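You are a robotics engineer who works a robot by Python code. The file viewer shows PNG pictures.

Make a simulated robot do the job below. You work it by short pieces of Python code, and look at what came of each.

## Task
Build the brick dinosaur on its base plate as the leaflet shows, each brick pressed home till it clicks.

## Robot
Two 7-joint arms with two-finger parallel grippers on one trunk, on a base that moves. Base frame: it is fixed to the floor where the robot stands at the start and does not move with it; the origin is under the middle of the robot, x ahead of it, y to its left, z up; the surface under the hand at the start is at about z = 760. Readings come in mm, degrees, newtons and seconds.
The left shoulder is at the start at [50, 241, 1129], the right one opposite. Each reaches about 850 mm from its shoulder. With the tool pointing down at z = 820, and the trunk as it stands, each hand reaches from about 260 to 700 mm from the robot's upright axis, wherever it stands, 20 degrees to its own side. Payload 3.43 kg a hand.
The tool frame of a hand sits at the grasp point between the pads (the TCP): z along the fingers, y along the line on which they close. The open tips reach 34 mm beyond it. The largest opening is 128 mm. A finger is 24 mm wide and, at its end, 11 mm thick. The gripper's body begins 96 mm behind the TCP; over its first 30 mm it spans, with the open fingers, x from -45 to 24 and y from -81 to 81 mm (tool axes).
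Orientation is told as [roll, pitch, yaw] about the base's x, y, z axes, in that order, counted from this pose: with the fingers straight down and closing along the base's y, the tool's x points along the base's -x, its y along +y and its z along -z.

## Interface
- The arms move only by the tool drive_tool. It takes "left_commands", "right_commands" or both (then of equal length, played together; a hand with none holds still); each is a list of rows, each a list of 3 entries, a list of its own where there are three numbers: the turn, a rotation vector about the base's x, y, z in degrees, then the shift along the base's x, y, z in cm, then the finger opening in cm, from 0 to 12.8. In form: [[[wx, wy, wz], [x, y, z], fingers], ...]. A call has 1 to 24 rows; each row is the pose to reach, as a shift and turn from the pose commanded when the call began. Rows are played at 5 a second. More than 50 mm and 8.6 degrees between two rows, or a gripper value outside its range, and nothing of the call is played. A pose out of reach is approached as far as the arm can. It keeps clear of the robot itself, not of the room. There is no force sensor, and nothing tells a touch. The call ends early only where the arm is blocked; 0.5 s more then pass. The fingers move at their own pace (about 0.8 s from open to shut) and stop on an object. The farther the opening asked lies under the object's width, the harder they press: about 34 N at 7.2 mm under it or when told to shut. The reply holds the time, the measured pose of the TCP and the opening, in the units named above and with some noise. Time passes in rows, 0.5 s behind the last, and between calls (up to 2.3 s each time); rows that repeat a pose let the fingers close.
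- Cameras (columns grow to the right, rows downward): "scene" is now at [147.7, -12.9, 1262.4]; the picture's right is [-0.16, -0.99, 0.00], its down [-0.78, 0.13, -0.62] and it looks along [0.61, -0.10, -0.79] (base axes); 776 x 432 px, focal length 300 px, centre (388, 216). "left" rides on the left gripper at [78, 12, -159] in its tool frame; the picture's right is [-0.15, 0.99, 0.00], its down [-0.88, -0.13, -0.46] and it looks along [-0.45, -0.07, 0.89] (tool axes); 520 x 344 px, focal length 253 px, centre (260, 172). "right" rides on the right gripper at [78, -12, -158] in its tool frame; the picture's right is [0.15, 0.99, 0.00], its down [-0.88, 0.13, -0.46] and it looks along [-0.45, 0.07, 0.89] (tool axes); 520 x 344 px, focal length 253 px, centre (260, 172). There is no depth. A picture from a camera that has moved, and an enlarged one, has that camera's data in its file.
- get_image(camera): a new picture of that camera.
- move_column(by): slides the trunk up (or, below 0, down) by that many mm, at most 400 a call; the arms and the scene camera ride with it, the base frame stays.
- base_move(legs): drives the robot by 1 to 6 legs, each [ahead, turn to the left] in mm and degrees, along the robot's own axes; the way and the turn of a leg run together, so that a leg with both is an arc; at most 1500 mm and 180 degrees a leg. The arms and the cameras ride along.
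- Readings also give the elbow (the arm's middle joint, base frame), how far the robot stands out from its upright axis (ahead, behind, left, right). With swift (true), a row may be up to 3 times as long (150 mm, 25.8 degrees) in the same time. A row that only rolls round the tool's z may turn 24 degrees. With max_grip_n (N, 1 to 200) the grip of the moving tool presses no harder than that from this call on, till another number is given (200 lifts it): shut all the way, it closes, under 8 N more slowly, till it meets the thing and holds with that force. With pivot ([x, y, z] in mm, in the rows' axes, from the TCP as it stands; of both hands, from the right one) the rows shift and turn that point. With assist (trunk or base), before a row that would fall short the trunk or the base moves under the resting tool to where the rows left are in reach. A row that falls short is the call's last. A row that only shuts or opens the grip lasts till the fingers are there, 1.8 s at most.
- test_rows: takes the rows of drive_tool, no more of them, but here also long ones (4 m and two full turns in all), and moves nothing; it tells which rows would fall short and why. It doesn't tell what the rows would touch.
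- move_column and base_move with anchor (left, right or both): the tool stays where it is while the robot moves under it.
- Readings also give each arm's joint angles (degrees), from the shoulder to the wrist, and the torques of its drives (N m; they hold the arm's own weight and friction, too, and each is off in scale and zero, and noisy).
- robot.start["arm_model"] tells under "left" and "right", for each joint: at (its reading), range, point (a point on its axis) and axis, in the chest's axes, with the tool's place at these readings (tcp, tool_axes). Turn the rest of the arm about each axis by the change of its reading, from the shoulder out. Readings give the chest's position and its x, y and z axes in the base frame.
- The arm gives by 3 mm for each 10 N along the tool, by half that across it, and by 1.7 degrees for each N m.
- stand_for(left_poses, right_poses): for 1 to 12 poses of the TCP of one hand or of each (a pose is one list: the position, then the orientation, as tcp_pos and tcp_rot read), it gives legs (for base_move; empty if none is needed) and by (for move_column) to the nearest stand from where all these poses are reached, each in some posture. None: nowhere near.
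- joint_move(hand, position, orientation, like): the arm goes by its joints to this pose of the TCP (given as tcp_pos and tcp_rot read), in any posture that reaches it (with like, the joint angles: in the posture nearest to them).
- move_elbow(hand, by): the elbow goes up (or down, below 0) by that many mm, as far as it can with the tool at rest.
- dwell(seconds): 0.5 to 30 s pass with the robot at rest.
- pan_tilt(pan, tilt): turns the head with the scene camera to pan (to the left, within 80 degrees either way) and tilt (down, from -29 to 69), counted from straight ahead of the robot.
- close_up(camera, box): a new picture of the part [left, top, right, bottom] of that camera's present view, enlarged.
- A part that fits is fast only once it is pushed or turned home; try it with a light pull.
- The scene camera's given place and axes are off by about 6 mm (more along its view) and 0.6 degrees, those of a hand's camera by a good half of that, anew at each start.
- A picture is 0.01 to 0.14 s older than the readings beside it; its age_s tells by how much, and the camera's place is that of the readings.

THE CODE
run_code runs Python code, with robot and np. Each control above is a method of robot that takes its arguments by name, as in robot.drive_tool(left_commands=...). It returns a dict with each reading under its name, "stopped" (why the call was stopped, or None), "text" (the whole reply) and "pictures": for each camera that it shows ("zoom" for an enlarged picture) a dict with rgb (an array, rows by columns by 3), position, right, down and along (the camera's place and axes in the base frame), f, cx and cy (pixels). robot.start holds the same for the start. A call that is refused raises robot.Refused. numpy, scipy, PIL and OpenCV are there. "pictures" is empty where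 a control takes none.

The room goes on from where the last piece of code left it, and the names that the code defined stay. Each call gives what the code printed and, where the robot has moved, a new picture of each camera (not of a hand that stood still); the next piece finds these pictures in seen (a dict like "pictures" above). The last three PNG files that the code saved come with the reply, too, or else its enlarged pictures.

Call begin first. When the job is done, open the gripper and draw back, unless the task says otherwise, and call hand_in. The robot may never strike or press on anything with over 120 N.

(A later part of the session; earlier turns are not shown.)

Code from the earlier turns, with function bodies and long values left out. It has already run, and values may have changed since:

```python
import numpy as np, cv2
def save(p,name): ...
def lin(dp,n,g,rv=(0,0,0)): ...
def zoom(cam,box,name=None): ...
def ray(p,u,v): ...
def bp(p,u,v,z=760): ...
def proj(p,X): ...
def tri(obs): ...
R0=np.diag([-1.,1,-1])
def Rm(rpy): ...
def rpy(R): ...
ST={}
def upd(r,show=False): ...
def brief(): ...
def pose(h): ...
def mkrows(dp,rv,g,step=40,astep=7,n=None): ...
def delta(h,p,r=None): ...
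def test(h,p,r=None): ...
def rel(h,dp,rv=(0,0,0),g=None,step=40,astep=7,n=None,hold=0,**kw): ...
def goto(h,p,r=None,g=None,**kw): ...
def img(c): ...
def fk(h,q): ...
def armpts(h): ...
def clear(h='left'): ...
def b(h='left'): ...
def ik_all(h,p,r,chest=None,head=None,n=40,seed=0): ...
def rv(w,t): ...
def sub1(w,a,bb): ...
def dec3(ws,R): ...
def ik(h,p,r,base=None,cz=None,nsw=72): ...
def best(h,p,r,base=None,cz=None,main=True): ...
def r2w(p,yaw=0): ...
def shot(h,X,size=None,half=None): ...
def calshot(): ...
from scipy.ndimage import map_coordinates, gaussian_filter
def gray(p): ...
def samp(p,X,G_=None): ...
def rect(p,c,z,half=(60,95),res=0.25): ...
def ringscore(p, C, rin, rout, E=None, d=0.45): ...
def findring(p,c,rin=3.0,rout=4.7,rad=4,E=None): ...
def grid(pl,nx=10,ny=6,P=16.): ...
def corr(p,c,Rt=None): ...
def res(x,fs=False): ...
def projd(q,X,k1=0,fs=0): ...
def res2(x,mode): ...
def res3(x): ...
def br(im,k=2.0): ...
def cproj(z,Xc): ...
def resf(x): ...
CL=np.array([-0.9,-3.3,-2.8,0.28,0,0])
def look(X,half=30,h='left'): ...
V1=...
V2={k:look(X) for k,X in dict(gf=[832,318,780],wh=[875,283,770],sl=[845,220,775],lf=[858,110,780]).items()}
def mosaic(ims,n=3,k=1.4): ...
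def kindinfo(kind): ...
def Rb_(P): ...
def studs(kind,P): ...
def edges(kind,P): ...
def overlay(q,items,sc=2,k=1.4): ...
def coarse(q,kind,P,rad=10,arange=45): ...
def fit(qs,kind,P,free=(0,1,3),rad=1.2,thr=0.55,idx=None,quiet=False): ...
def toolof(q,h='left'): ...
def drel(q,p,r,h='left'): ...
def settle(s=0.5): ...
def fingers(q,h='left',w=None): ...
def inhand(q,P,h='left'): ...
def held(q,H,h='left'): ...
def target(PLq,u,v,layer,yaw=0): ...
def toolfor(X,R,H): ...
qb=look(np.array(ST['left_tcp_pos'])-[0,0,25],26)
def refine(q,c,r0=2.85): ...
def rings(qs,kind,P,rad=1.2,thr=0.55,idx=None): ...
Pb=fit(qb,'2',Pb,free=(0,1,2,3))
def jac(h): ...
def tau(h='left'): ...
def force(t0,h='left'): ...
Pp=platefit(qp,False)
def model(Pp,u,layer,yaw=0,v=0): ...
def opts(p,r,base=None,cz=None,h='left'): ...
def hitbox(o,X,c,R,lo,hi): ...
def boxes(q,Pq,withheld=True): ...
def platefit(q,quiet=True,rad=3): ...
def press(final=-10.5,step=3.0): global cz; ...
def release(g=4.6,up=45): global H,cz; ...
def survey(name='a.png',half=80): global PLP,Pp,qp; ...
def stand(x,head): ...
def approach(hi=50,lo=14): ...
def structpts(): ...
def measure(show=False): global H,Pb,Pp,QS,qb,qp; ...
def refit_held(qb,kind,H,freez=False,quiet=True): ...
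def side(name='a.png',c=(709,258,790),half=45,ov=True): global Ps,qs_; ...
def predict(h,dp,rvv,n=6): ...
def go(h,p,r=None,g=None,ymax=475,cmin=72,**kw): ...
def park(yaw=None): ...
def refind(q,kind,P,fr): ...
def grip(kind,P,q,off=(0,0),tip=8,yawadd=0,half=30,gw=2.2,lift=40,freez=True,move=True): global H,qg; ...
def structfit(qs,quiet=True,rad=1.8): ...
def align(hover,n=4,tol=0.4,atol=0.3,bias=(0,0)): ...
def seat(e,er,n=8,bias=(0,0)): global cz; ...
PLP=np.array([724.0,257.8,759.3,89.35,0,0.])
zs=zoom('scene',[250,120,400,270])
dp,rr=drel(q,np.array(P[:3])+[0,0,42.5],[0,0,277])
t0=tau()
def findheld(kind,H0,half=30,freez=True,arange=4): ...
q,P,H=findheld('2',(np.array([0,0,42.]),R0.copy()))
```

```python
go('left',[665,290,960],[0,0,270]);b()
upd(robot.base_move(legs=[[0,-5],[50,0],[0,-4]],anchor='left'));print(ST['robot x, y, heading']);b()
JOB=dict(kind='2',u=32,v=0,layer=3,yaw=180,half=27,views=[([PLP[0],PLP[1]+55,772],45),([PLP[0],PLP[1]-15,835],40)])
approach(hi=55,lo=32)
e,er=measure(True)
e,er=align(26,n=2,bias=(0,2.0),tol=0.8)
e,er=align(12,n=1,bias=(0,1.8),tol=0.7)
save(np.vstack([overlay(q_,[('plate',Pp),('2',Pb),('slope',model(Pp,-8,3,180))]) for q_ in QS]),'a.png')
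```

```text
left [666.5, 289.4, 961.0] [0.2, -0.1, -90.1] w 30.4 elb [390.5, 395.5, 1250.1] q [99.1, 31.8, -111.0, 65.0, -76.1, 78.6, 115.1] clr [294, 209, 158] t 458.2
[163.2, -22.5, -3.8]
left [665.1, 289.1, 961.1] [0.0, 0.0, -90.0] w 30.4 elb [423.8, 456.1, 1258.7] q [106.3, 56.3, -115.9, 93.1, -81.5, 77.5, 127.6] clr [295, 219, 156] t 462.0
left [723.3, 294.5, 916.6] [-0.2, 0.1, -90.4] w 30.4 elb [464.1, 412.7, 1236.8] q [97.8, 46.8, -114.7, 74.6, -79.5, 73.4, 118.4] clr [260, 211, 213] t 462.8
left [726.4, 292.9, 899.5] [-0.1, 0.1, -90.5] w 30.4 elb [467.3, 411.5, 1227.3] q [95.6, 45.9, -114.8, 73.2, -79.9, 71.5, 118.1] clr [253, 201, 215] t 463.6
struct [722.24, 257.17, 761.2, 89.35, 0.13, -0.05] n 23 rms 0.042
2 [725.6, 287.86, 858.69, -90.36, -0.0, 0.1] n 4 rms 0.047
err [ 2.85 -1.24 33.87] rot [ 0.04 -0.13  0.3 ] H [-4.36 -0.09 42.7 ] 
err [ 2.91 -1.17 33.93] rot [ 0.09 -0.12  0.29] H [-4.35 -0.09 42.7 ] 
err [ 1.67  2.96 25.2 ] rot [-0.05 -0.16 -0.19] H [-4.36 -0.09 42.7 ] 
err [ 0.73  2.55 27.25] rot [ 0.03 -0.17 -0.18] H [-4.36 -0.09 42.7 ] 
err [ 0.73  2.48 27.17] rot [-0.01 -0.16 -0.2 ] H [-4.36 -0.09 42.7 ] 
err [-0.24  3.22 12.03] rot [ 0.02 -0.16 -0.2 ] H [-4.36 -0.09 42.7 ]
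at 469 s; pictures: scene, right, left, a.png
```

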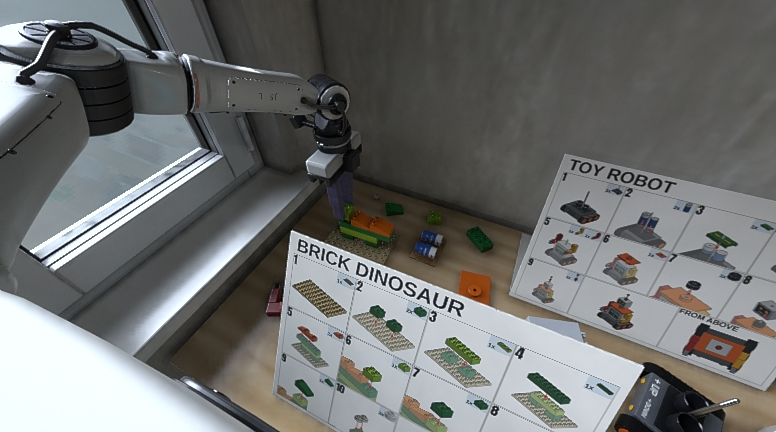

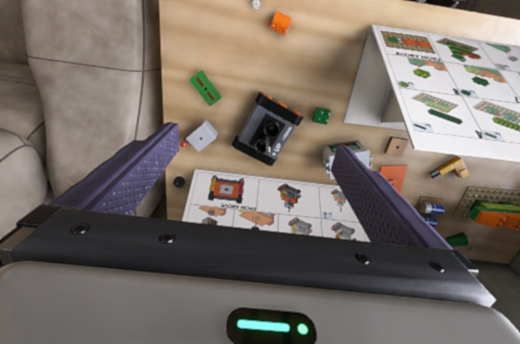

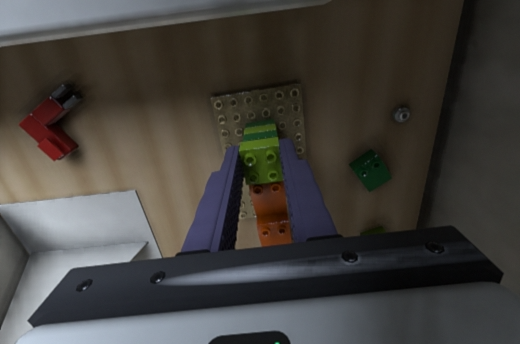

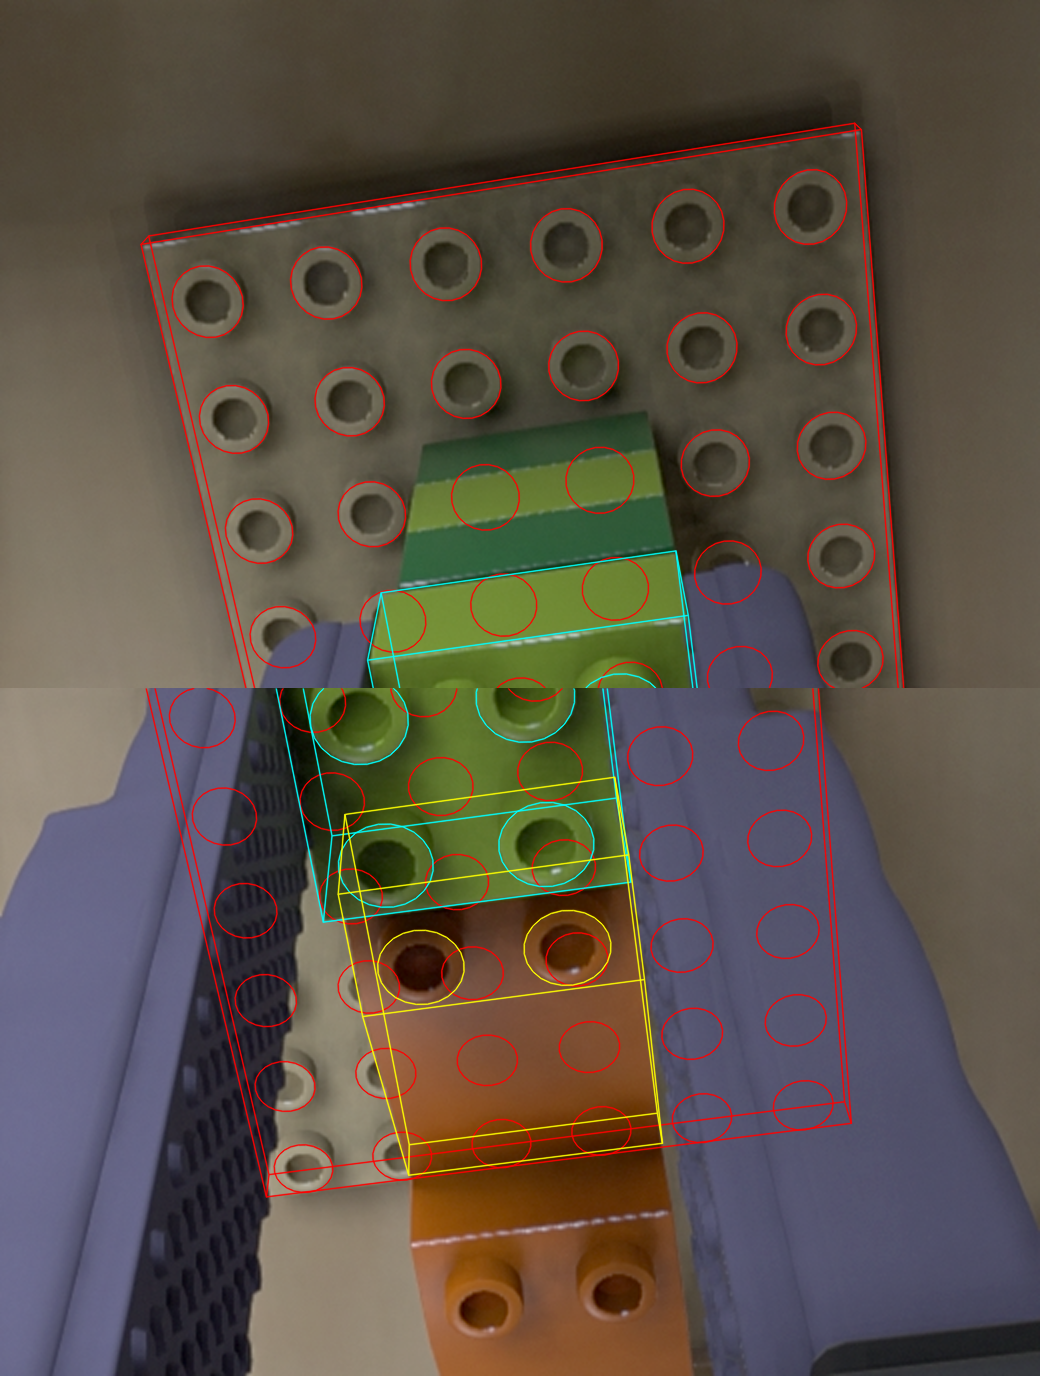

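```python
e,er=align(7,n=1,bias=(0,1.2),tol=0.6)
e,er,ok=seat(e,er,bias=(0,0.5));print(ok)
if ok: e,er=press(final=-10.5)
save(overlay(qb,[('2',Pb)]),'a.png')
```

```text
err [-0.29  3.26 11.99] rot [ 0.02 -0.13 -0.21] H [-4.36 -0.09 42.7 ] 
err [-0.36  1.09  6.78] rot [-0.02 -0.15  0.28] H [-4.36 -0.09 42.7 ] 
err [0.01 0.8  4.02] rot [-0.14 -0.09  0.29] H [-4.36 -0.09 42.7 ] cz 2.6 F [-1.8  1.2  4.6]
err [-0.03 -0.22  3.01] rot [ 0.04 -0.17  0.13] H [-4.36 -0.09 42.7 ] cz 2.6 F [-0.2  0.8  2.9]
True
err [-0.02 -0.24  2.72] rot [ 0.16 -0.16  0.17] H [-4.36 -0.1  42.7 ] cz -0.4 F [-1.7  2.6  7.8]
err [-0.02 -0.21  2.27] rot [ 0.06 -0.21  0.15] H [-4.36 -0.1  42.7 ] cz -3.4 F [-1.7  1.6 10.7]
err [-0.02 -0.18 -0.11] rot [-0.06 -0.33 -0.04] H [-4.34 -0.1  42.7 ] cz -6.4 F [-1.5  1.8 11.7]
err [-0.02 -0.2  -0.16] rot [-0.05 -0.31 -0.  ] H [-4.36 -0.1  42.7 ] cz -9.4 F [-1.4  4.3 15.2]
err [-0.02 -0.17 -0.15] rot [-0.07 -0.32  0.02] H [-4.34 -0.1  42.7 ] cz -10.5 F [-1.7  4.6 17.1]
at 478 s; pictures: scene, left, a.png
```

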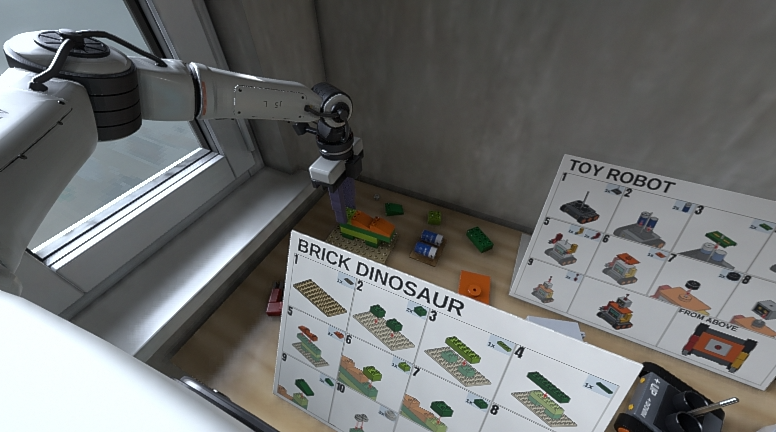

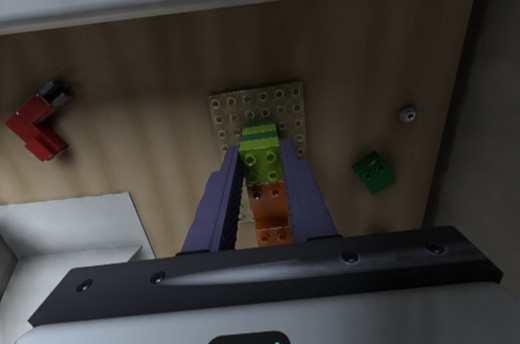

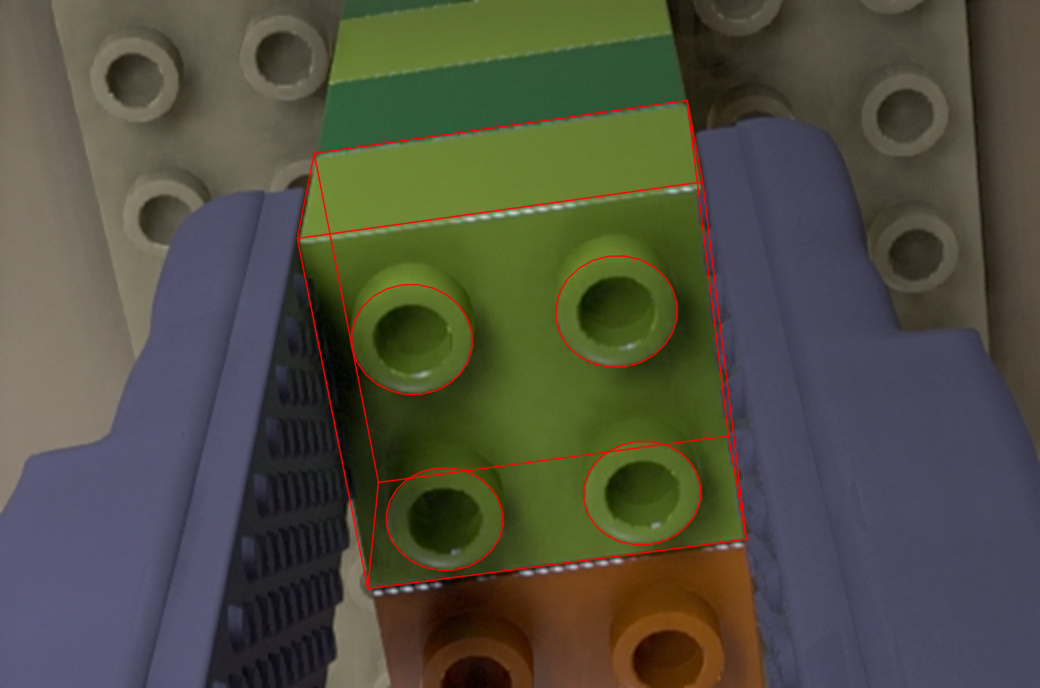

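```python
release(up=60)
go('left',[700,240,1000],[0,0,180],g=5.0)
park(130)
for bs in([30,-22,-60],[0,-22,-50],[80,-22,-75],[80,-22,-55]):
    opts([521,-238,800],[0,-14,85],bs)
    opts([420,-310,800],[0,0,85],bs)
```

```text
left [635.1, 8.1, 1134.4] [-0.1, 0.0, 126.2] w 50.4 elb [504.1, 273.3, 1328.9] q [112.8, 17.9, -93.9, 81.6, -69.0, 96.4, 14.1] clr [282, 302, 168] t 488.3
[521, -238, 800] [0, -14, 85] [30, -22, -60]
    [  98.   34. -143.   85.  -74.   56.    5.] [ 538.  -90. 1248.] 4 86
    [  85.   43. -120.   85.  -89.   70.    8.] [ 555.  -49. 1198.] 27 72
    [  67.   47.  -92.   85. -103.   83.    6.] [ 552.  -17. 1139.] 32 54
    [  48.   44.  -64.   85. -118.   96.    1.] [ 530.    1. 1079.] 19 35
    [  34.   36.  -40.   85. -134.  107.   -7.] [ 492.    5. 1024.] 8 9
[420, -310, 800] [0, 0, 85] [30, -22, -60]
    [ 101.   24. -145.   95.  -81.   39.   27.] [ 505. -136. 1266.] 2 113
    [  89.   34. -125.   95.  -95.   54.   28.] [ 535.  -96. 1213.] 22 87
    [  72.   40. -102.   95. -107.   69.   25.] [ 541.  -59. 1149.] 45 56
    [  54.   39.  -76.   95. -118.   83.   19.] [ 524.  -32. 1083.] 32 29
    [  37.   33.  -52.   95. -132.   95.   10.] [ 485.  -17. 1023.] 20 18
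[521, -238, 800] [0, -14, 85] [0, -22, -50]
    [  94.   18. -145.   67.  -61.   58.  -10.] [ 474.  -80. 1235.] 2 76
    [  83.   27. -119.   67.  -84.   72.   -5.] [ 494.  -40. 1186.] 28 59
    [  68.   31.  -91.   67. -104.   86.   -6.] [ 490.  -12. 1127.] 29 36
    [  53.   28.  -63.   67. -125.   98.  -12.] [ 464.   -1. 1067.] 17 10
    [  42.   19.  -37.   67. -149.  108.  -22.] [ 420.  -10. 1019.] 7 17
[420, -310, 800] [0, 0, 85] [0, -22, -50]
    [  97.   12. -143.   80.  -67.   42.    9.] [ 454. -105. 1253.] 4 112
    [  88.   21. -125.   80.  -85.   55.   13.] [ 479.  -70. 1207.] 22 90
    [  75.   26. -104.   80. -100.   68.   13.] [ 486.  -41. 1152.] 43 66
    [  61.   27.  -82.   80. -114.   80.    9.] [ 472.  -20. 1094.] 35 53
    [  48.   23.  -61.   80. -129.   91.    2.] [ 441.  -10. 1041.] 24 59
[521, -238, 800] [0, -14, 85] [80, -22, -75]
    [ 100.   58. -144.  106.  -91.   57.   24.] [ 618. -112. 1244.] 3 99
    [  89.   63. -129.  106.  -96.   65.   24.] [ 626.  -86. 1215.] 18 93
    [  73.   67. -107.  106. -102.   73.   22.] [ 628.  -62. 1182.] 40 85
    [  52.   68.  -82.  106. -107.   81.   20.] [ 624.  -41. 1148.] 34 77
    [  33.   65.  -59.  106. -113.   89.   18.] [ 614.  -23. 1113.] 26 68
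    [  20.   60.  -41.  106. -119.   96.   14.] [ 597.  -10. 1078.] 19 59
[420, -310, 800] [0, 0, 85] [80, -22, -75]
    [ 100.   43. -143.  113. -104.   45.   52.] [ 583. -180. 1253.] 4 115
    [  87.   52. -125.  113. -109.   57.   47.] [ 604. -144. 1206.] 22 94
    [  67.   57. -100.  113. -114.   69.   42.] [ 610. -108. 1153.] 46 68
    [  45.   56.  -73.  113. -121.   80.   36.] [ 599.  -77. 1099.] 35 40
    [  27.   50.  -50.  113. -128.   90.   29.] [ 574.  -52. 1047.] 25 11
[521, -238, 800] [0, -14, 85] [80, -22, -55]
    [  99.   21. -147.   87.  -68.   52.   10.] [ 556. -107. 1260.] 0 93
    [  89.   31. -127.   87.  -84.   66.   14.] [ 582.  -66. 1212.] 20 82
    [  74.   37. -104.   87.  -99.   80.   13.] [ 588.  -31. 1154.] 35 68
    [  58.   37.  -79.   87. -113.   93.   10.] [ 573.   -7. 1093.] 22 52
    [  42.   32.  -56.   87. -128.  105.    2.] [ 539.    5. 1036.] 10 27
[420, -310, 800] [0, 0, 85] [80, -22, -55]
    [ 102.    9. -146.   94.  -76.   36.   32.] [ 513. -152. 1274.] 1 118
    [  92.   20. -129.   94.  -91.   51.   34.] [ 551. -116. 1224.] 18 94
    [  78.   27. -110.   94. -104.   66.   32.] [ 567.  -80. 1163.] 37 64
    [  62.   29.  -88.   94. -116.   80.   27.] [ 558.  -50. 1098.] 35 30
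    [  46.   26.  -67.   94. -128.   92.   19.] [ 526.  -29. 1036.] 23 4
at 488 s; pictures: scene, left
```

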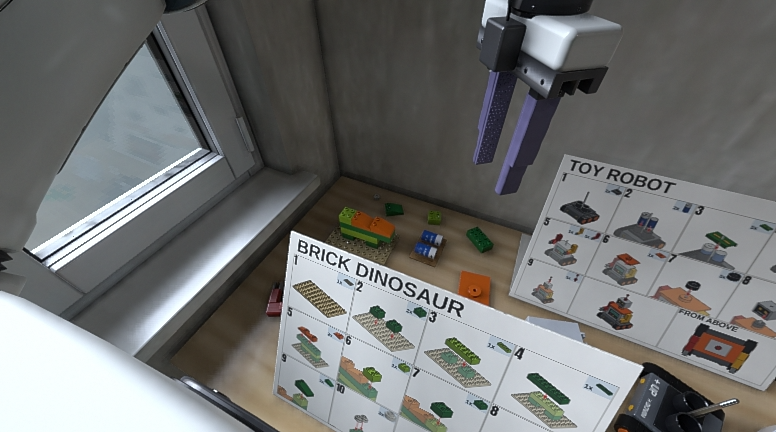

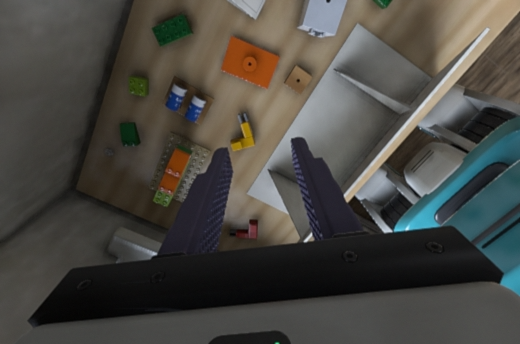

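```python
upd(robot.base_move(legs=[[0,3.8],[-83,0],[0,-75]]));print(ST['robot x, y, heading']);b()
upd(robot.pan_tilt(pan=35,tilt=48))
go('left',[480,-290,1110],[0,-14,85],g=5.0);b()
upd(robot.move_elbow(hand='left',by=30));b()
go('left',[521,-255,980],[0,-14,85]);b()
settle();q=look([521,-231,778],40);P,s_=coarse(q,'2',[521,-231,759,85],rad=6,arange=8);P=fit(q,'2',P,free=(0,1,3))
save(overlay(q,[('2',P)]),'a.png')
```

```text
[73.7, -18.5, -74.0]
left [261.5, -460.5, 1134.5] [0.1, 0.0, 55.6] w 50.4 elb [470.7, -249.0, 1331.8] q [112.8, 17.9, -93.8, 81.4, -68.9, 96.4, 13.6] clr [251, 303, 375] t 493.0
left [480.0, -289.6, 1109.5] [0.1, -13.6, 85.1] w 50.4 elb [607.7, -78.7, 1292.3] q [118.6, 59.5, -103.1, 106.6, -66.7, 109.3, 27.0] clr [221, 282, 132] t 496.0
left [479.5, -289.8, 1109.6] [-0.1, -13.7, 85.1] w 50.4 elb [599.3, -71.4, 1329.8] q [130.3, 56.9, -118.3, 106.5, -62.7, 103.2, 24.0] clr [234, 301, 133] t 497.0
left [525.2, -253.9, 979.8] [-0.2, -14.3, 84.9] w 50.4 elb [625.0, -35.6, 1264.5] q [117.8, 68.9, -124.0, 113.3, -79.4, 92.6, 19.6] clr [208, 206, 93] t 498.2
2 [520.89, -233.14, 759.0, 83.75, 0.0, 0.0] n 4 rms 0.030
at 499 s; pictures: scene, right, left, a.png
```

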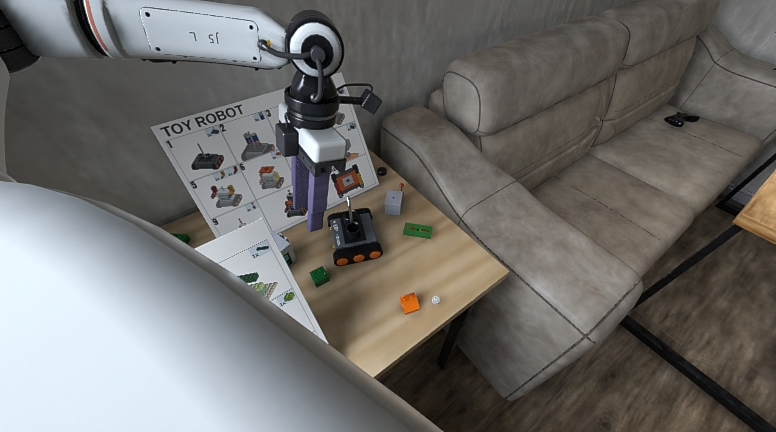

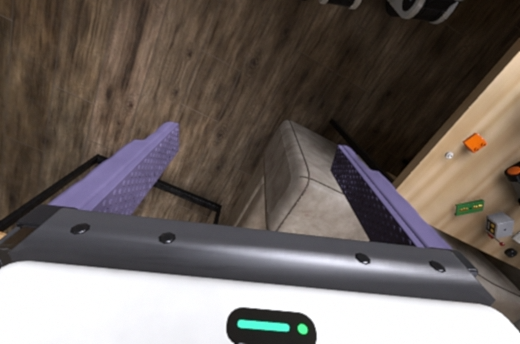

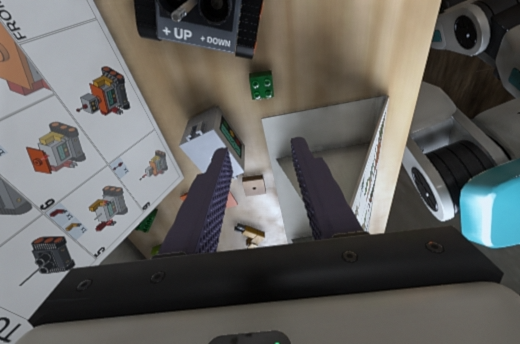

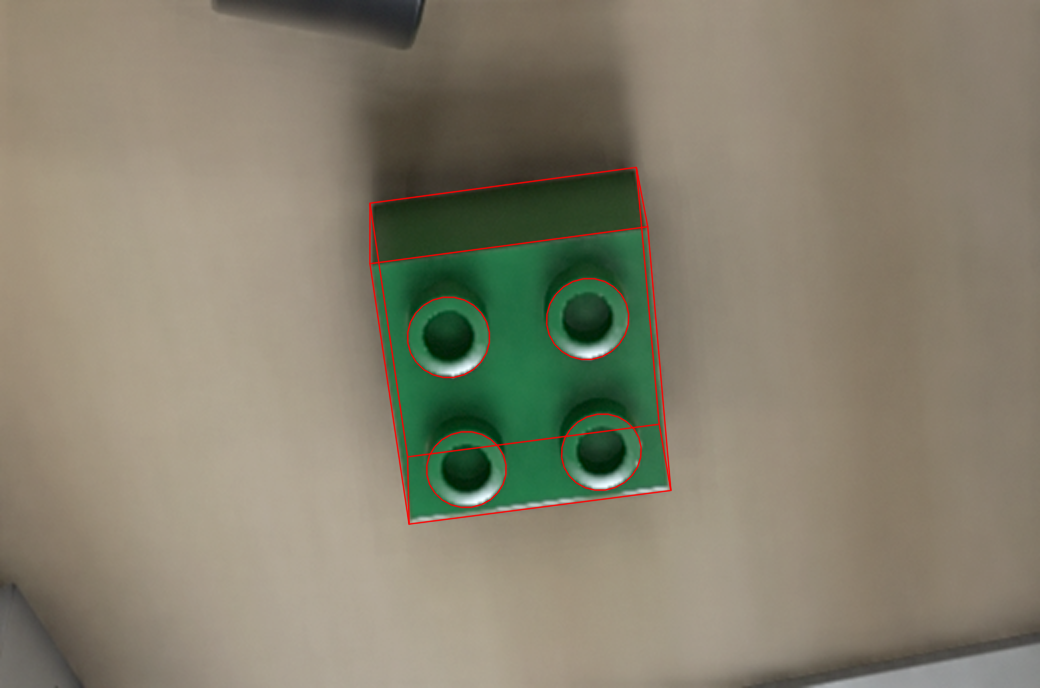

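```python
Rl=Rm([0,-14,P[3]]);tcp=np.array([P[0],P[1],759+8])-34*Rl[:,2];print(tcp)
go('left',tcp+[0,-6,100],Rl);b()
go('left',tcp+[0,0,35],Rl,step=15);settle();b()
q=look([P[0],P[1],778],34);P=refind(q,'2',P,(0,1,2,3));tcp=np.array([P[0],P[1],P[2]+8])-34*Rl[:,2];print(drel(q,tcp,Rl))
print(predict('left',*drel(q,tcp,Rl))[-1])
zs=zoom('scene',[240,110,440,290]);save(zs['rgb'],'a.png')
```

```text
[ 519.99 -241.32  799.99]
left [517.3, -247.1, 902.1] [0.0, -14.1, 83.6] w 50.4 elb [626.9, -50.1, 1239.0] q [104.6, 68.2, -124.0, 113.4, -87.9, 82.3, 20.5] clr [195, 145, 101] t 499.7
left [520.3, -241.5, 832.9] [0.3, -13.8, 83.5] w 50.4 elb [622.3, -61.7, 1211.7] q [92.2, 65.8, -122.8, 108.9, -94.2, 73.5, 20.8] clr [179, 101, 113] t 501.7
2 [522.13, -232.17, 759.08, 83.7, 0.0, 0.0] n 3 rms 0.011
(array([  0.97,   1.75, -32.71]), array([ 0.24, -0.25,  0.03]))
(array([ 620.69,  -75.08, 1199.66]), np.float64(88.08356817255367))
at 502 s; pictures: scene, left, a.png
```

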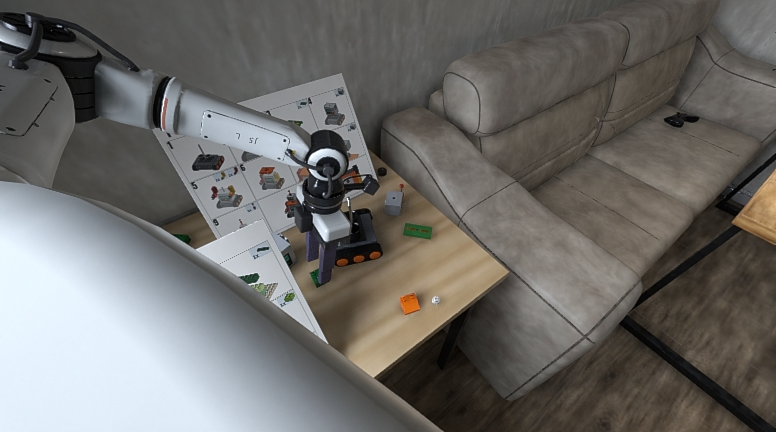

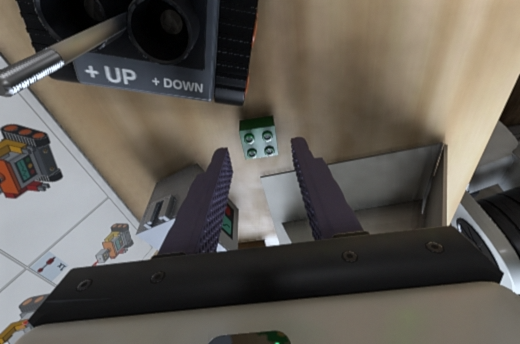

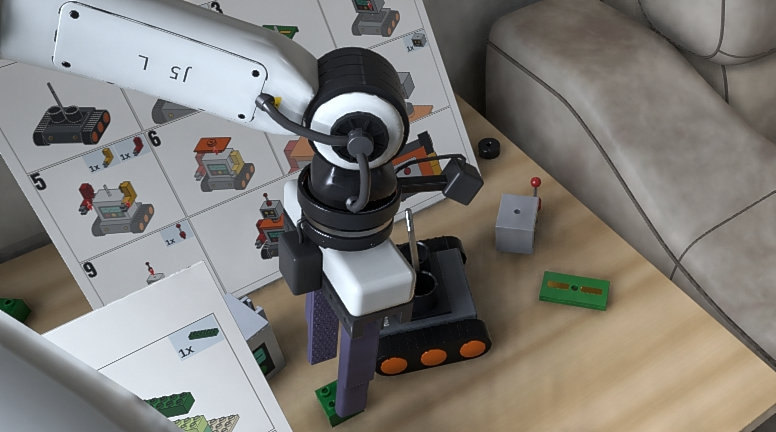

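```python
rel('left',*drel(q,tcp,Rl),step=8);settle();b()
q=look([P[0],P[1],778],30);P=refind(q,'2',P,(0,1,2,3));print(inhand(q,P)[0])
rel('left',[0,0,0],g=2.2,hold=2);print(ST['left_grip_width'])
rel('left',[0,0,15],step=8);b()
go('left',[425,-250,817],None,step=20);b()
go('left',[418,-330,817],None,step=20);b();settle()
```

```text
left [521.3, -241.8, 801.4] [0.3, -13.8, 83.5] w 50.4 elb [624.6, -71.9, 1200.7] q [87.7, 63.6, -123.4, 105.5, -95.9, 69.1, 20.6] clr [172, 89, 120] t 503.5
2 [521.0, -231.82, 758.07, 83.72, 0.0, 0.0] n 4 rms 0.005
[ 1.27  0.77 42.92]
30.4
left [521.0, -242.4, 816.7] [0.0, -14.0, 83.8] w 30.4 elb [622.7, -66.8, 1208.5] q [89.5, 64.7, -122.6, 106.9, -95.2, 71.6, 20.6] clr [175, 95, 117] t 505.6
left [425.3, -250.4, 818.7] [0.0, -14.1, 83.6] w 30.4 elb [603.4, -125.3, 1201.4] q [89.5, 53.4, -122.9, 115.2, -95.6, 70.9, 39.4] clr [170, 92, 140] t 507.1
left [418.8, -328.3, 814.0] [0.1, -14.1, 83.6] w 30.4 elb [576.9, -178.9, 1190.8] q [87.1, 42.3, -117.7, 98.2, -88.4, 72.7, 32.4] clr [162, 129, 213] t 508.3
at 509 s; pictures: scene, left, 1436_zoom.png
```

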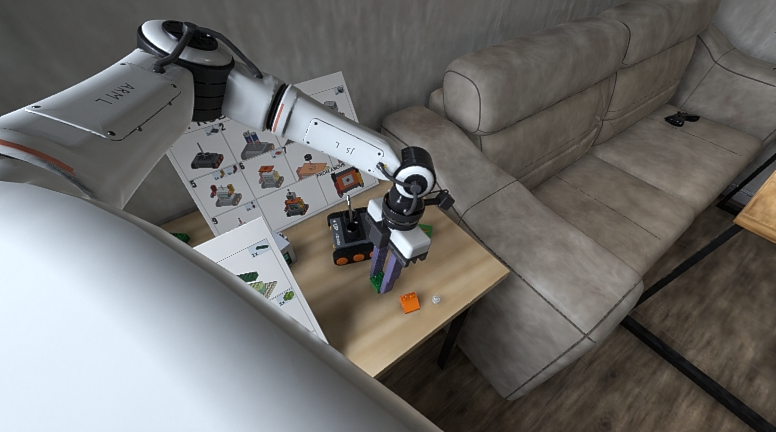

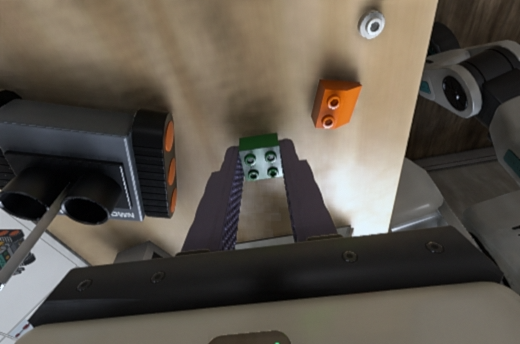

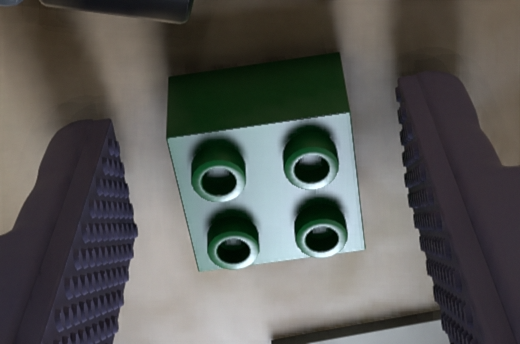

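```python
t0=tau();rel('left',[0,0,800.2-ST['left_tcp_pos'][2]],step=4);print(force(t0));b()
rel('left',[0,0,0],g=5.0,hold=1);rel('left',[0,0,32],step=12)
upd(robot.move_elbow(hand='left',by=25))
go('left',[419.5,-319,835],[0,0,83.6]);settle();b()
q=look([419.5,-319,778],34);P,s_=coarse(q,'2',[419.5,-319,759,83.6],rad=7,arange=6);P=fit(q,'2',P,free=(0,1,2,3))
print(predict('left',*drel(q,np.array(P[:3])+[0,0,42],[0,0,P[3]]))[-1])
save(overlay(q,[('2',P)],k=1),'a.png')
```

```text
[-0.2   0.16  1.31]
left [419.4, -328.0, 802.3] [0.0, -14.1, 83.6] w 30.4 elb [570.6, -181.6, 1183.0] q [85.6, 41.6, -118.1, 97.1, -89.3, 71.4, 32.5] clr [157, 123, 215] t 509.8
left [419.1, -317.2, 833.9] [0.2, -0.4, 83.7] w 50.5 elb [602.5, -130.9, 1216.2] q [93.6, 52.3, -124.1, 114.4, -101.5, 60.9, 42.0] clr [184, 113, 155] t 514.3
2 [421.4, -317.41, 759.38, 83.68, 0.0, 0.0] n 4 rms 0.031
(array([ 596.28, -141.7 , 1203.89]), np.float64(96.58136688781366))
at 514 s; pictures: scene, left, a.png
```

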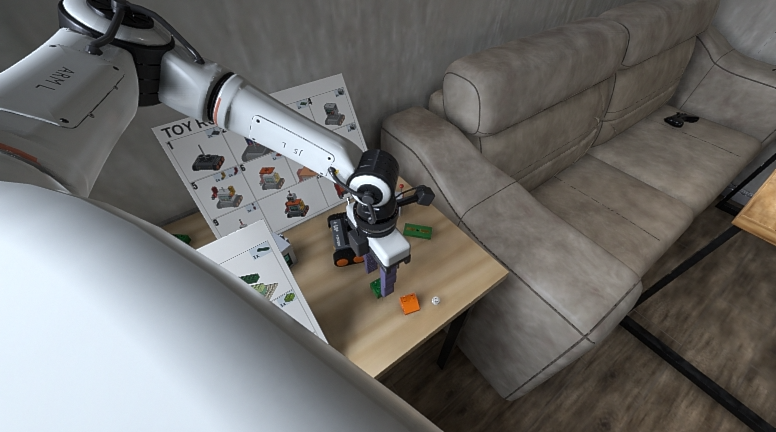

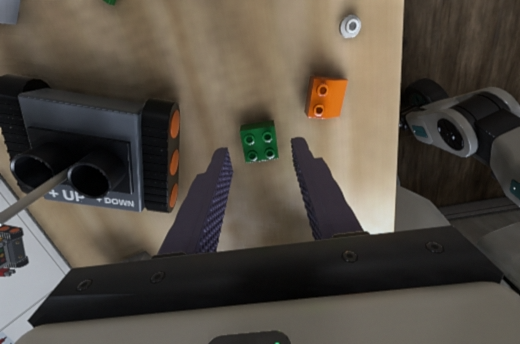

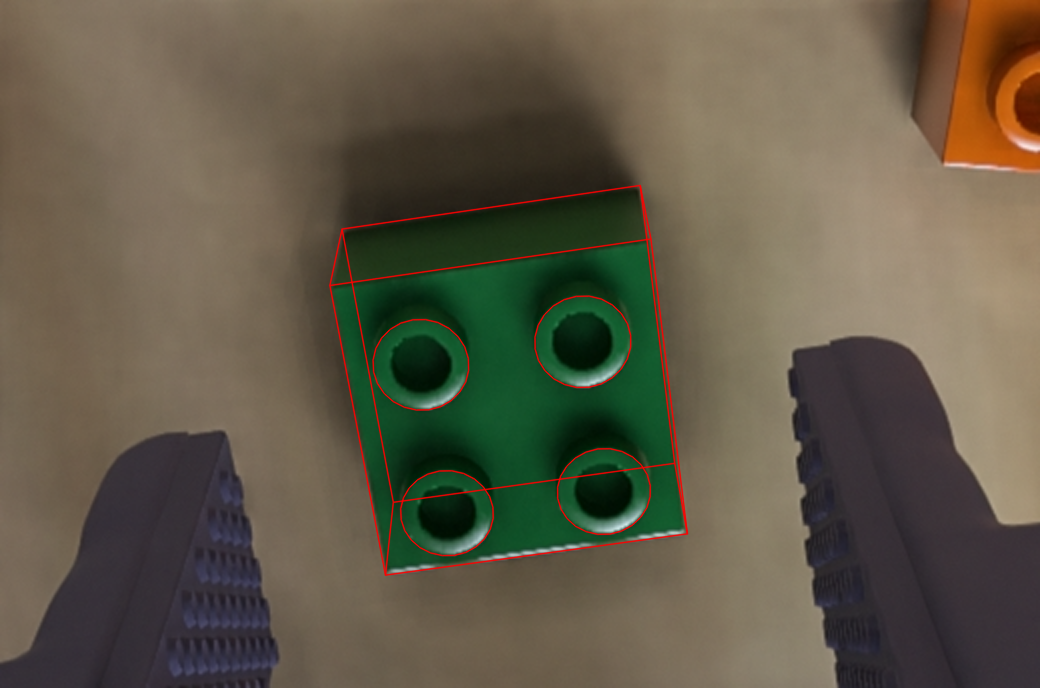

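```python
P=grip('2',P,q,tip=7,lift=70);b()
go('left',[400,-350,1020],[0,0,70]);go('left',r2w([470,60,1140])[0],[0,0,20]);b()
stand(160,-6);upd(robot.pan_tilt(pan=26,tilt=46))
PLP=np.array([723.5,257.8,759.5,89.35,0,0.])
JOB=dict(kind='2',u=32,v=0,layer=4,yaw=0,half=27,views=[([PLP[0],PLP[1]-40,810],42),([PLP[0],PLP[1]+10,800],42)])
approach(hi=50,lo=15)
e,er=measure(True)
save(np.vstack([overlay(q_,[('plate',Pp),('2',Pb),('slope',model(Pp,-8,3,180)),('slope',model(Pp,-56,3,180))]) for q_ in QS]),'a.png')
```

```text
2 [421.35, -317.39, 759.29, 83.68, 0.0, 0.0] n 4 rms 0.009
 open, in hand [-1.57 -0.99 41.63]
2 [421.16, -319.27, 758.57, 83.53, 0.0, 0.0] n 4 rms 0.014
 open, in hand [-0.13  0.08 42.09]
w 30.6
2 [421.16, -319.28, 758.64, 83.52, 0.0, 0.0] n 4 rms 0.013
 gripped [-0.13 -0.03 42.03]
2 [419.79, -318.48, 828.65, 83.73, 0.04, -0.03] n 4 rms 0.018
 lifted [-0.06 -0.01 41.84]
left [419.6, -318.9, 870.0] [0.1, 0.4, 83.6] w 30.6 elb [607.2, -119.1, 1234.9] q [97.0, 54.6, -121.6, 117.6, -99.0, 65.0, 41.5] clr [194, 134, 155] t 520.7
left [261.8, -457.5, 1141.1] [0.1, 0.1, 19.9] w 30.6 elb [471.0, -246.3, 1343.2] q [115.3, 18.1, -96.7, 82.1, -66.3, 94.7, -22.5] clr [256, 316, 374] t 524.2
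base [159.8, -18.8, -8.0]
left [724.8, 289.1, 934.2] [-0.5, 0.7, 89.6] w 30.6 elb [464.6, 431.2, 1228.6] q [95.5, 57.1, -107.0, 81.9, -84.8, 77.5, -58.6] clr [257, 219, 213] t 533.7
left [723.3, 291.7, 898.2] [0.4, 0.4, 89.2] w 30.6 elb [468.5, 425.5, 1218.3] q [91.7, 55.5, -108.8, 79.7, -85.3, 73.2, -59.6] clr [249, 202, 214] t 534.7
struct [720.86, 257.06, 759.66, 89.44, 0.25, -0.13] n 32 rms 0.042
2 [722.02, 291.17, 856.35, 89.38, 0.35, 0.01] n 4 rms 0.053
err [ 0.48  2.31 13.82] rot [-0.14  0.1  -0.06] H [ 0.03 -0.   41.94]
at 535 s; pictures: scene, right, left, a.png
```

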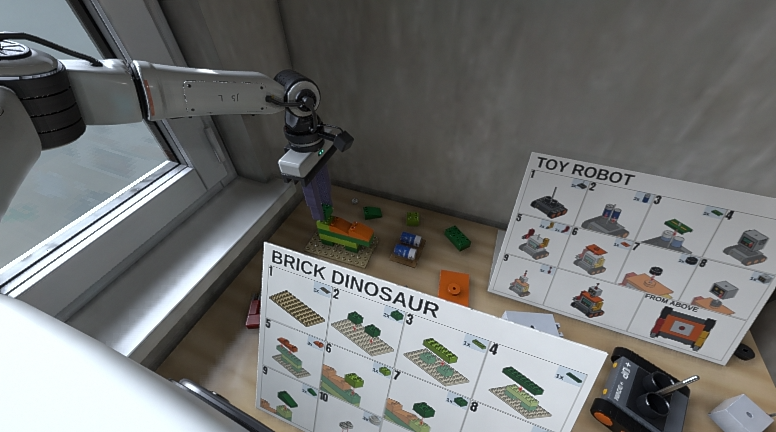

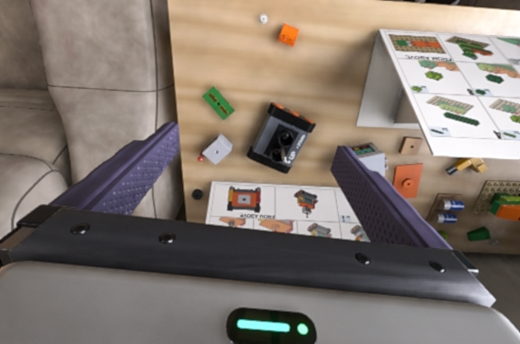

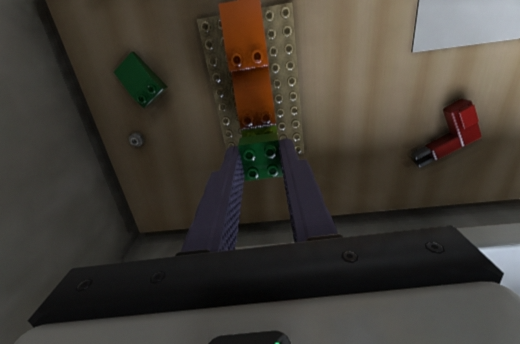

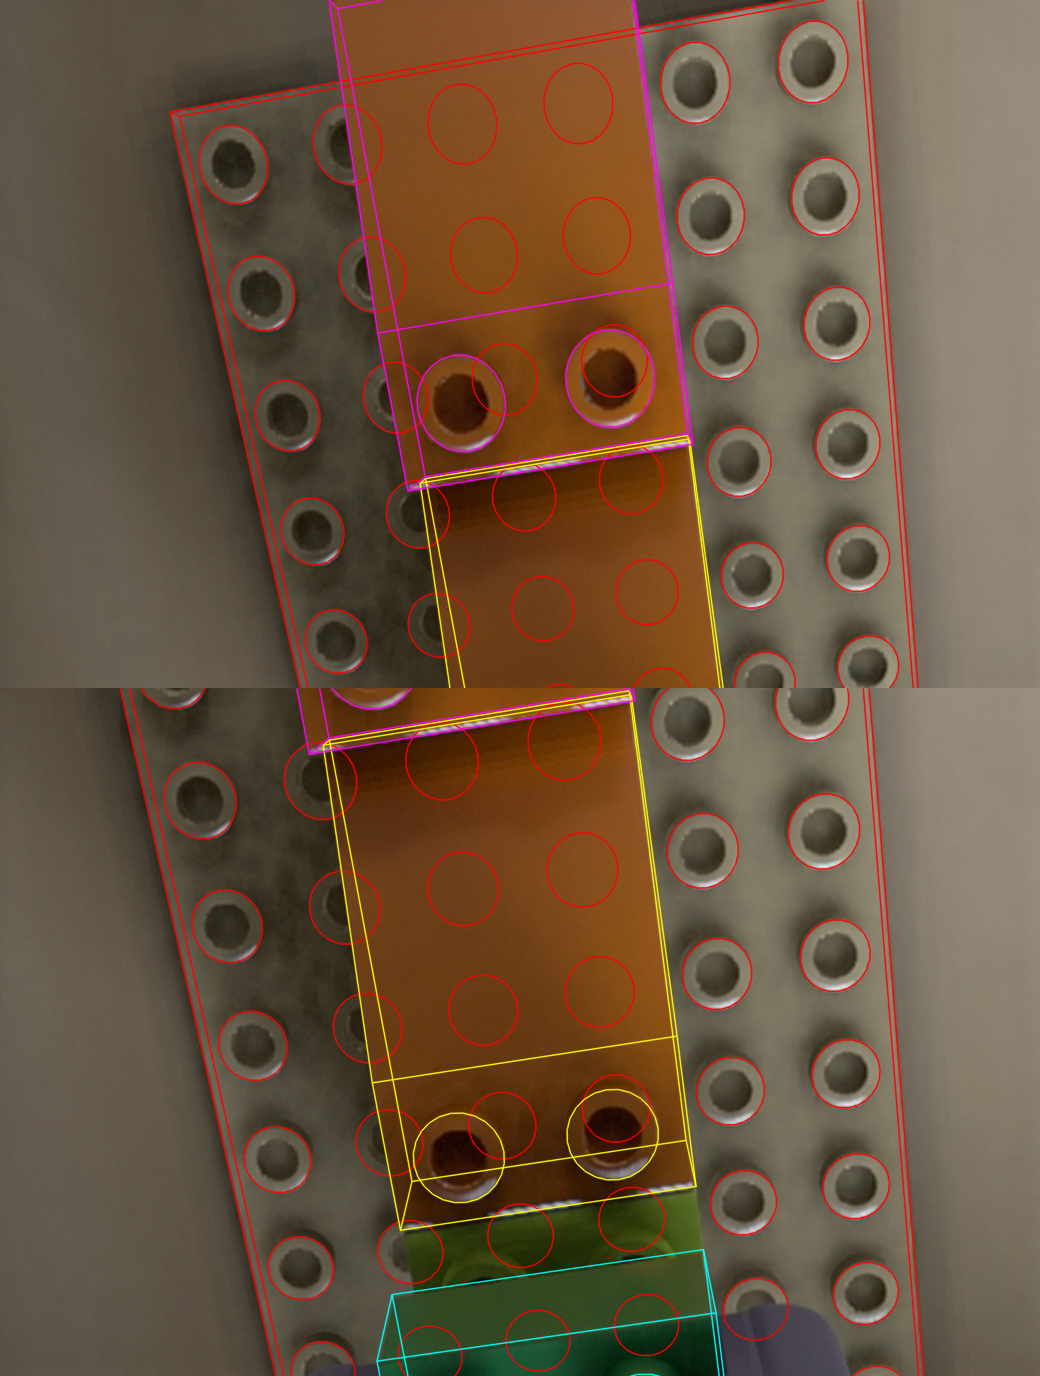

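```python
PLP=np.array([722.0,257.3,759.5,89.4,0,0.])
e,er=align(7,n=2)
e,er,ok=seat(e,er);print(ok)
if ok: e,er=press(final=-10.5)
print(Pp)
save(overlay(qb,[('2',Pb)]),'a.png')
```

```text
err [ 0.42  2.35 13.85] rot [-0.14  0.1  -0.06] H [ 0.02  0.   41.94] 
err [ 0.16 -0.28  7.57] rot [-0.15  0.11 -0.09] H [ 0.02  0.   41.94] 
err [-1.73  1.32  4.16] rot [-0.13  0.01 -0.05] H [ 0.02 -0.   41.94] cz 2.6 F [-0.1  1.   3.7]
err [-1.11  0.87  4.16] rot [-0.07  0.12 -0.04] H [ 0.02  0.   41.94] cz 2.6 F [-0.8  1.   3.2]
err [-0.04  0.08  3.36] rot [-0.13  0.17 -0.  ] H [ 0.02  0.   41.94] cz 2.6 F [-1.2  1.3  1.6]
True
err [-0.04  0.06  3.07] rot [-0.02 -0.09  0.08] H [ 0.02  0.   41.94] cz -0.4 F [0.7 1.3 4.7]
err [0.13 0.03 2.72] rot [0.04 0.05 0.09] H [ 0.02  0.01 41.94] cz -3.4 F [-2.1  2.7  9.4]
err [0.08 0.06 0.35] rot [-0.06  0.03  0.05] H [ 0.02  0.01 41.94] cz -6.4 F [-2.2  1.8 10.1]
err [ 0.12  0.06 -0.22] rot [-0.06  0.05  0.02] H [ 0.01  0.02 41.94] cz -9.4 F [-4.3  1.6 14.9]
err [ 0.11  0.06 -0.21] rot [-0.06  0.05  0.03] H [ 0.01  0.03 41.94] cz -10.5 F [-5.5  1.8 17.2]
[722.45 255.93 759.88  89.24   0.32  -0.12]
at 546 s; pictures: scene, left, a.png
```

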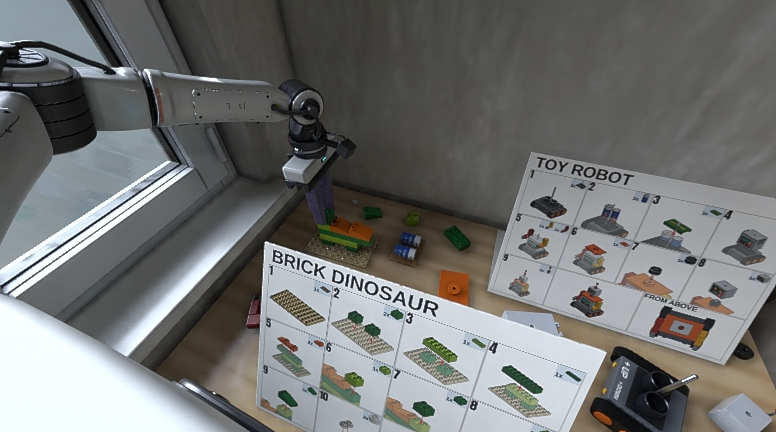

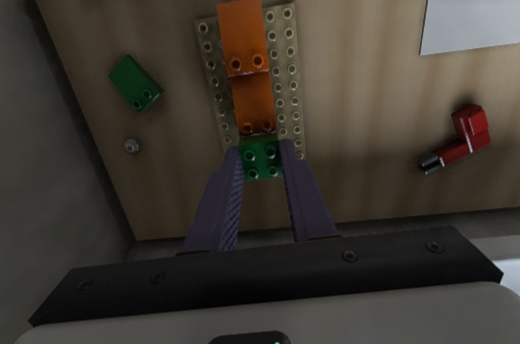

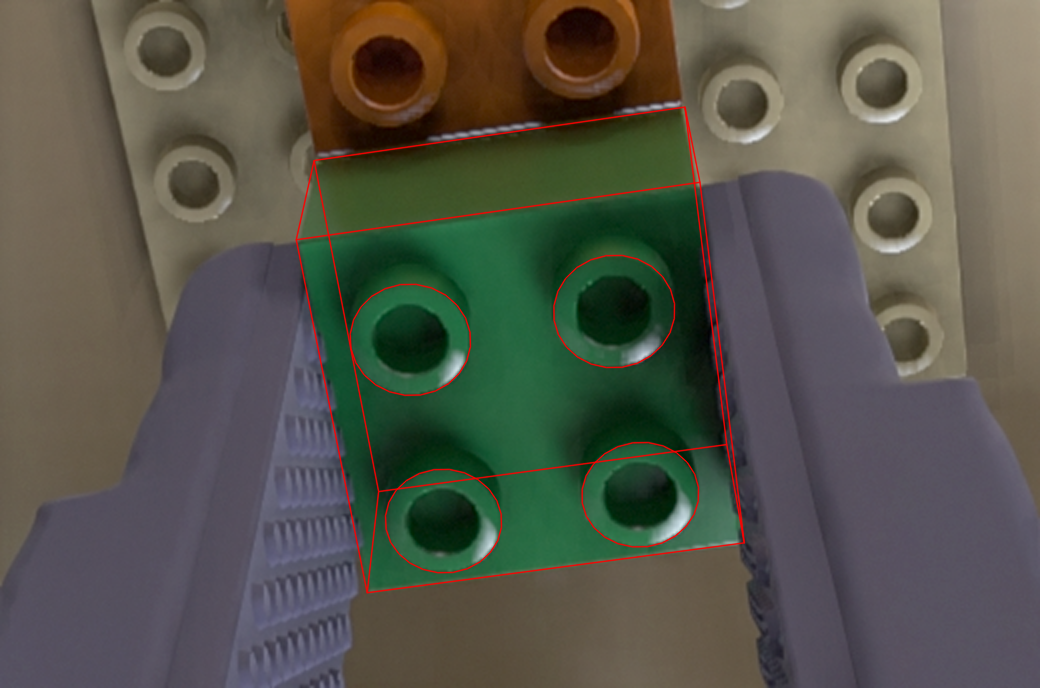

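```python
release(up=70)
PLP=np.array([722.3,256.8,759.5,89.3,0,0.])
go('left',[740,230,990],[0,0,30],g=12.8)
go('left',[790,220,960],[0,-25,0]);settle();Wa=corr(img('left'),CL);b()
go('left',[790,110,960],[0,-25,0]);settle();Wb=corr(img('left'),CL);b()
def hp(p):
    g=p['rgb'].astype(float).sum(2);return gaussian_filter(g,1.2)-gaussian_filter(g,7)
ha,hb=hp(Wa),hp(Wb)
for x0 in range(900,975,5):
    ys,zs_=np.meshgrid(np.arange(135,220,1.),np.arange(800,930,1.))
    X=np.stack([x0+0.05*(ys-170),ys,zs_],-1);ua=proj(Wa,X.reshape(-1,3));ub=proj(Wb,X.reshape(-1,3))
    ok=(ua[:,0]>190)&(ua[:,0]<340)&(ub[:,0]>190)&(ub[:,0]<340)&(ua[:,1]<232)&(ub[:,1]<232)
    a_,b_=samp(Wa,X,ha).ravel()[ok],samp(Wb,X,hb).ravel()[ok]
    print(x0,ok.sum(),round(np.corrcoef(a_,b_)[0,1],2),end=' | ')
save(br(np.hstack([Wa['rgb'],Wb['rgb']]),1.4),'a.png')
print();print(fit(V2['lf'],'2',coarse(V2['lf'],'2',[858,110,759.3,20],rad=10,arange=30)[0]))
print(fit([V1['sl'],V2['sl']],'slope',coarse(V2['sl'],'slope',[845,221,759.3,302],rad=6,arange=10)[0],rad=2.5))
```

```text
left [789.8, 221.7, 962.1] [-0.3, -24.9, 0.3] w 127.7 elb [473.1, 421.6, 1235.9] q [97.6, 54.3, -108.1, 93.7, -106.3, 61.4, -126.5] clr [254, 199, 221] t 554.4
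left [792.2, 111.1, 958.3] [0.2, -25.3, 0.1] w 127.7 elb [522.4, 347.0, 1238.7] q [95.5, 38.5, -106.1, 90.3, -109.3, 65.8, -113.6] clr [221, 195, 226] t 555.9
900 8940 0.53 | 905 9013 0.52 | 910 9087 0.48 | 915 9157 0.45 | 920 9229 0.47 | 925 9295 0.53 | 930 9364 0.57 | 935 9428 0.6 | 940 9489 0.59 | 945 9496 0.52 | 950 9450 0.39 | 955 9373 0.23 | 960 9298 0.09 | 965 9212 -0.01 | 970 9124 -0.04 | 
2 [855.04, 112.3, 759.3, 15.73, 0.0, 0.0] n 4 rms 0.008
[855.04 112.3  759.3   15.73   0.     0.  ]
slope [846.29, 221.83, 759.3, 300.7, 0.0, 0.0] n 4 rms 0.287
[846.29 221.83 759.3  300.7    0.     0.  ]
at 556 s; pictures: scene, left, a.png
```

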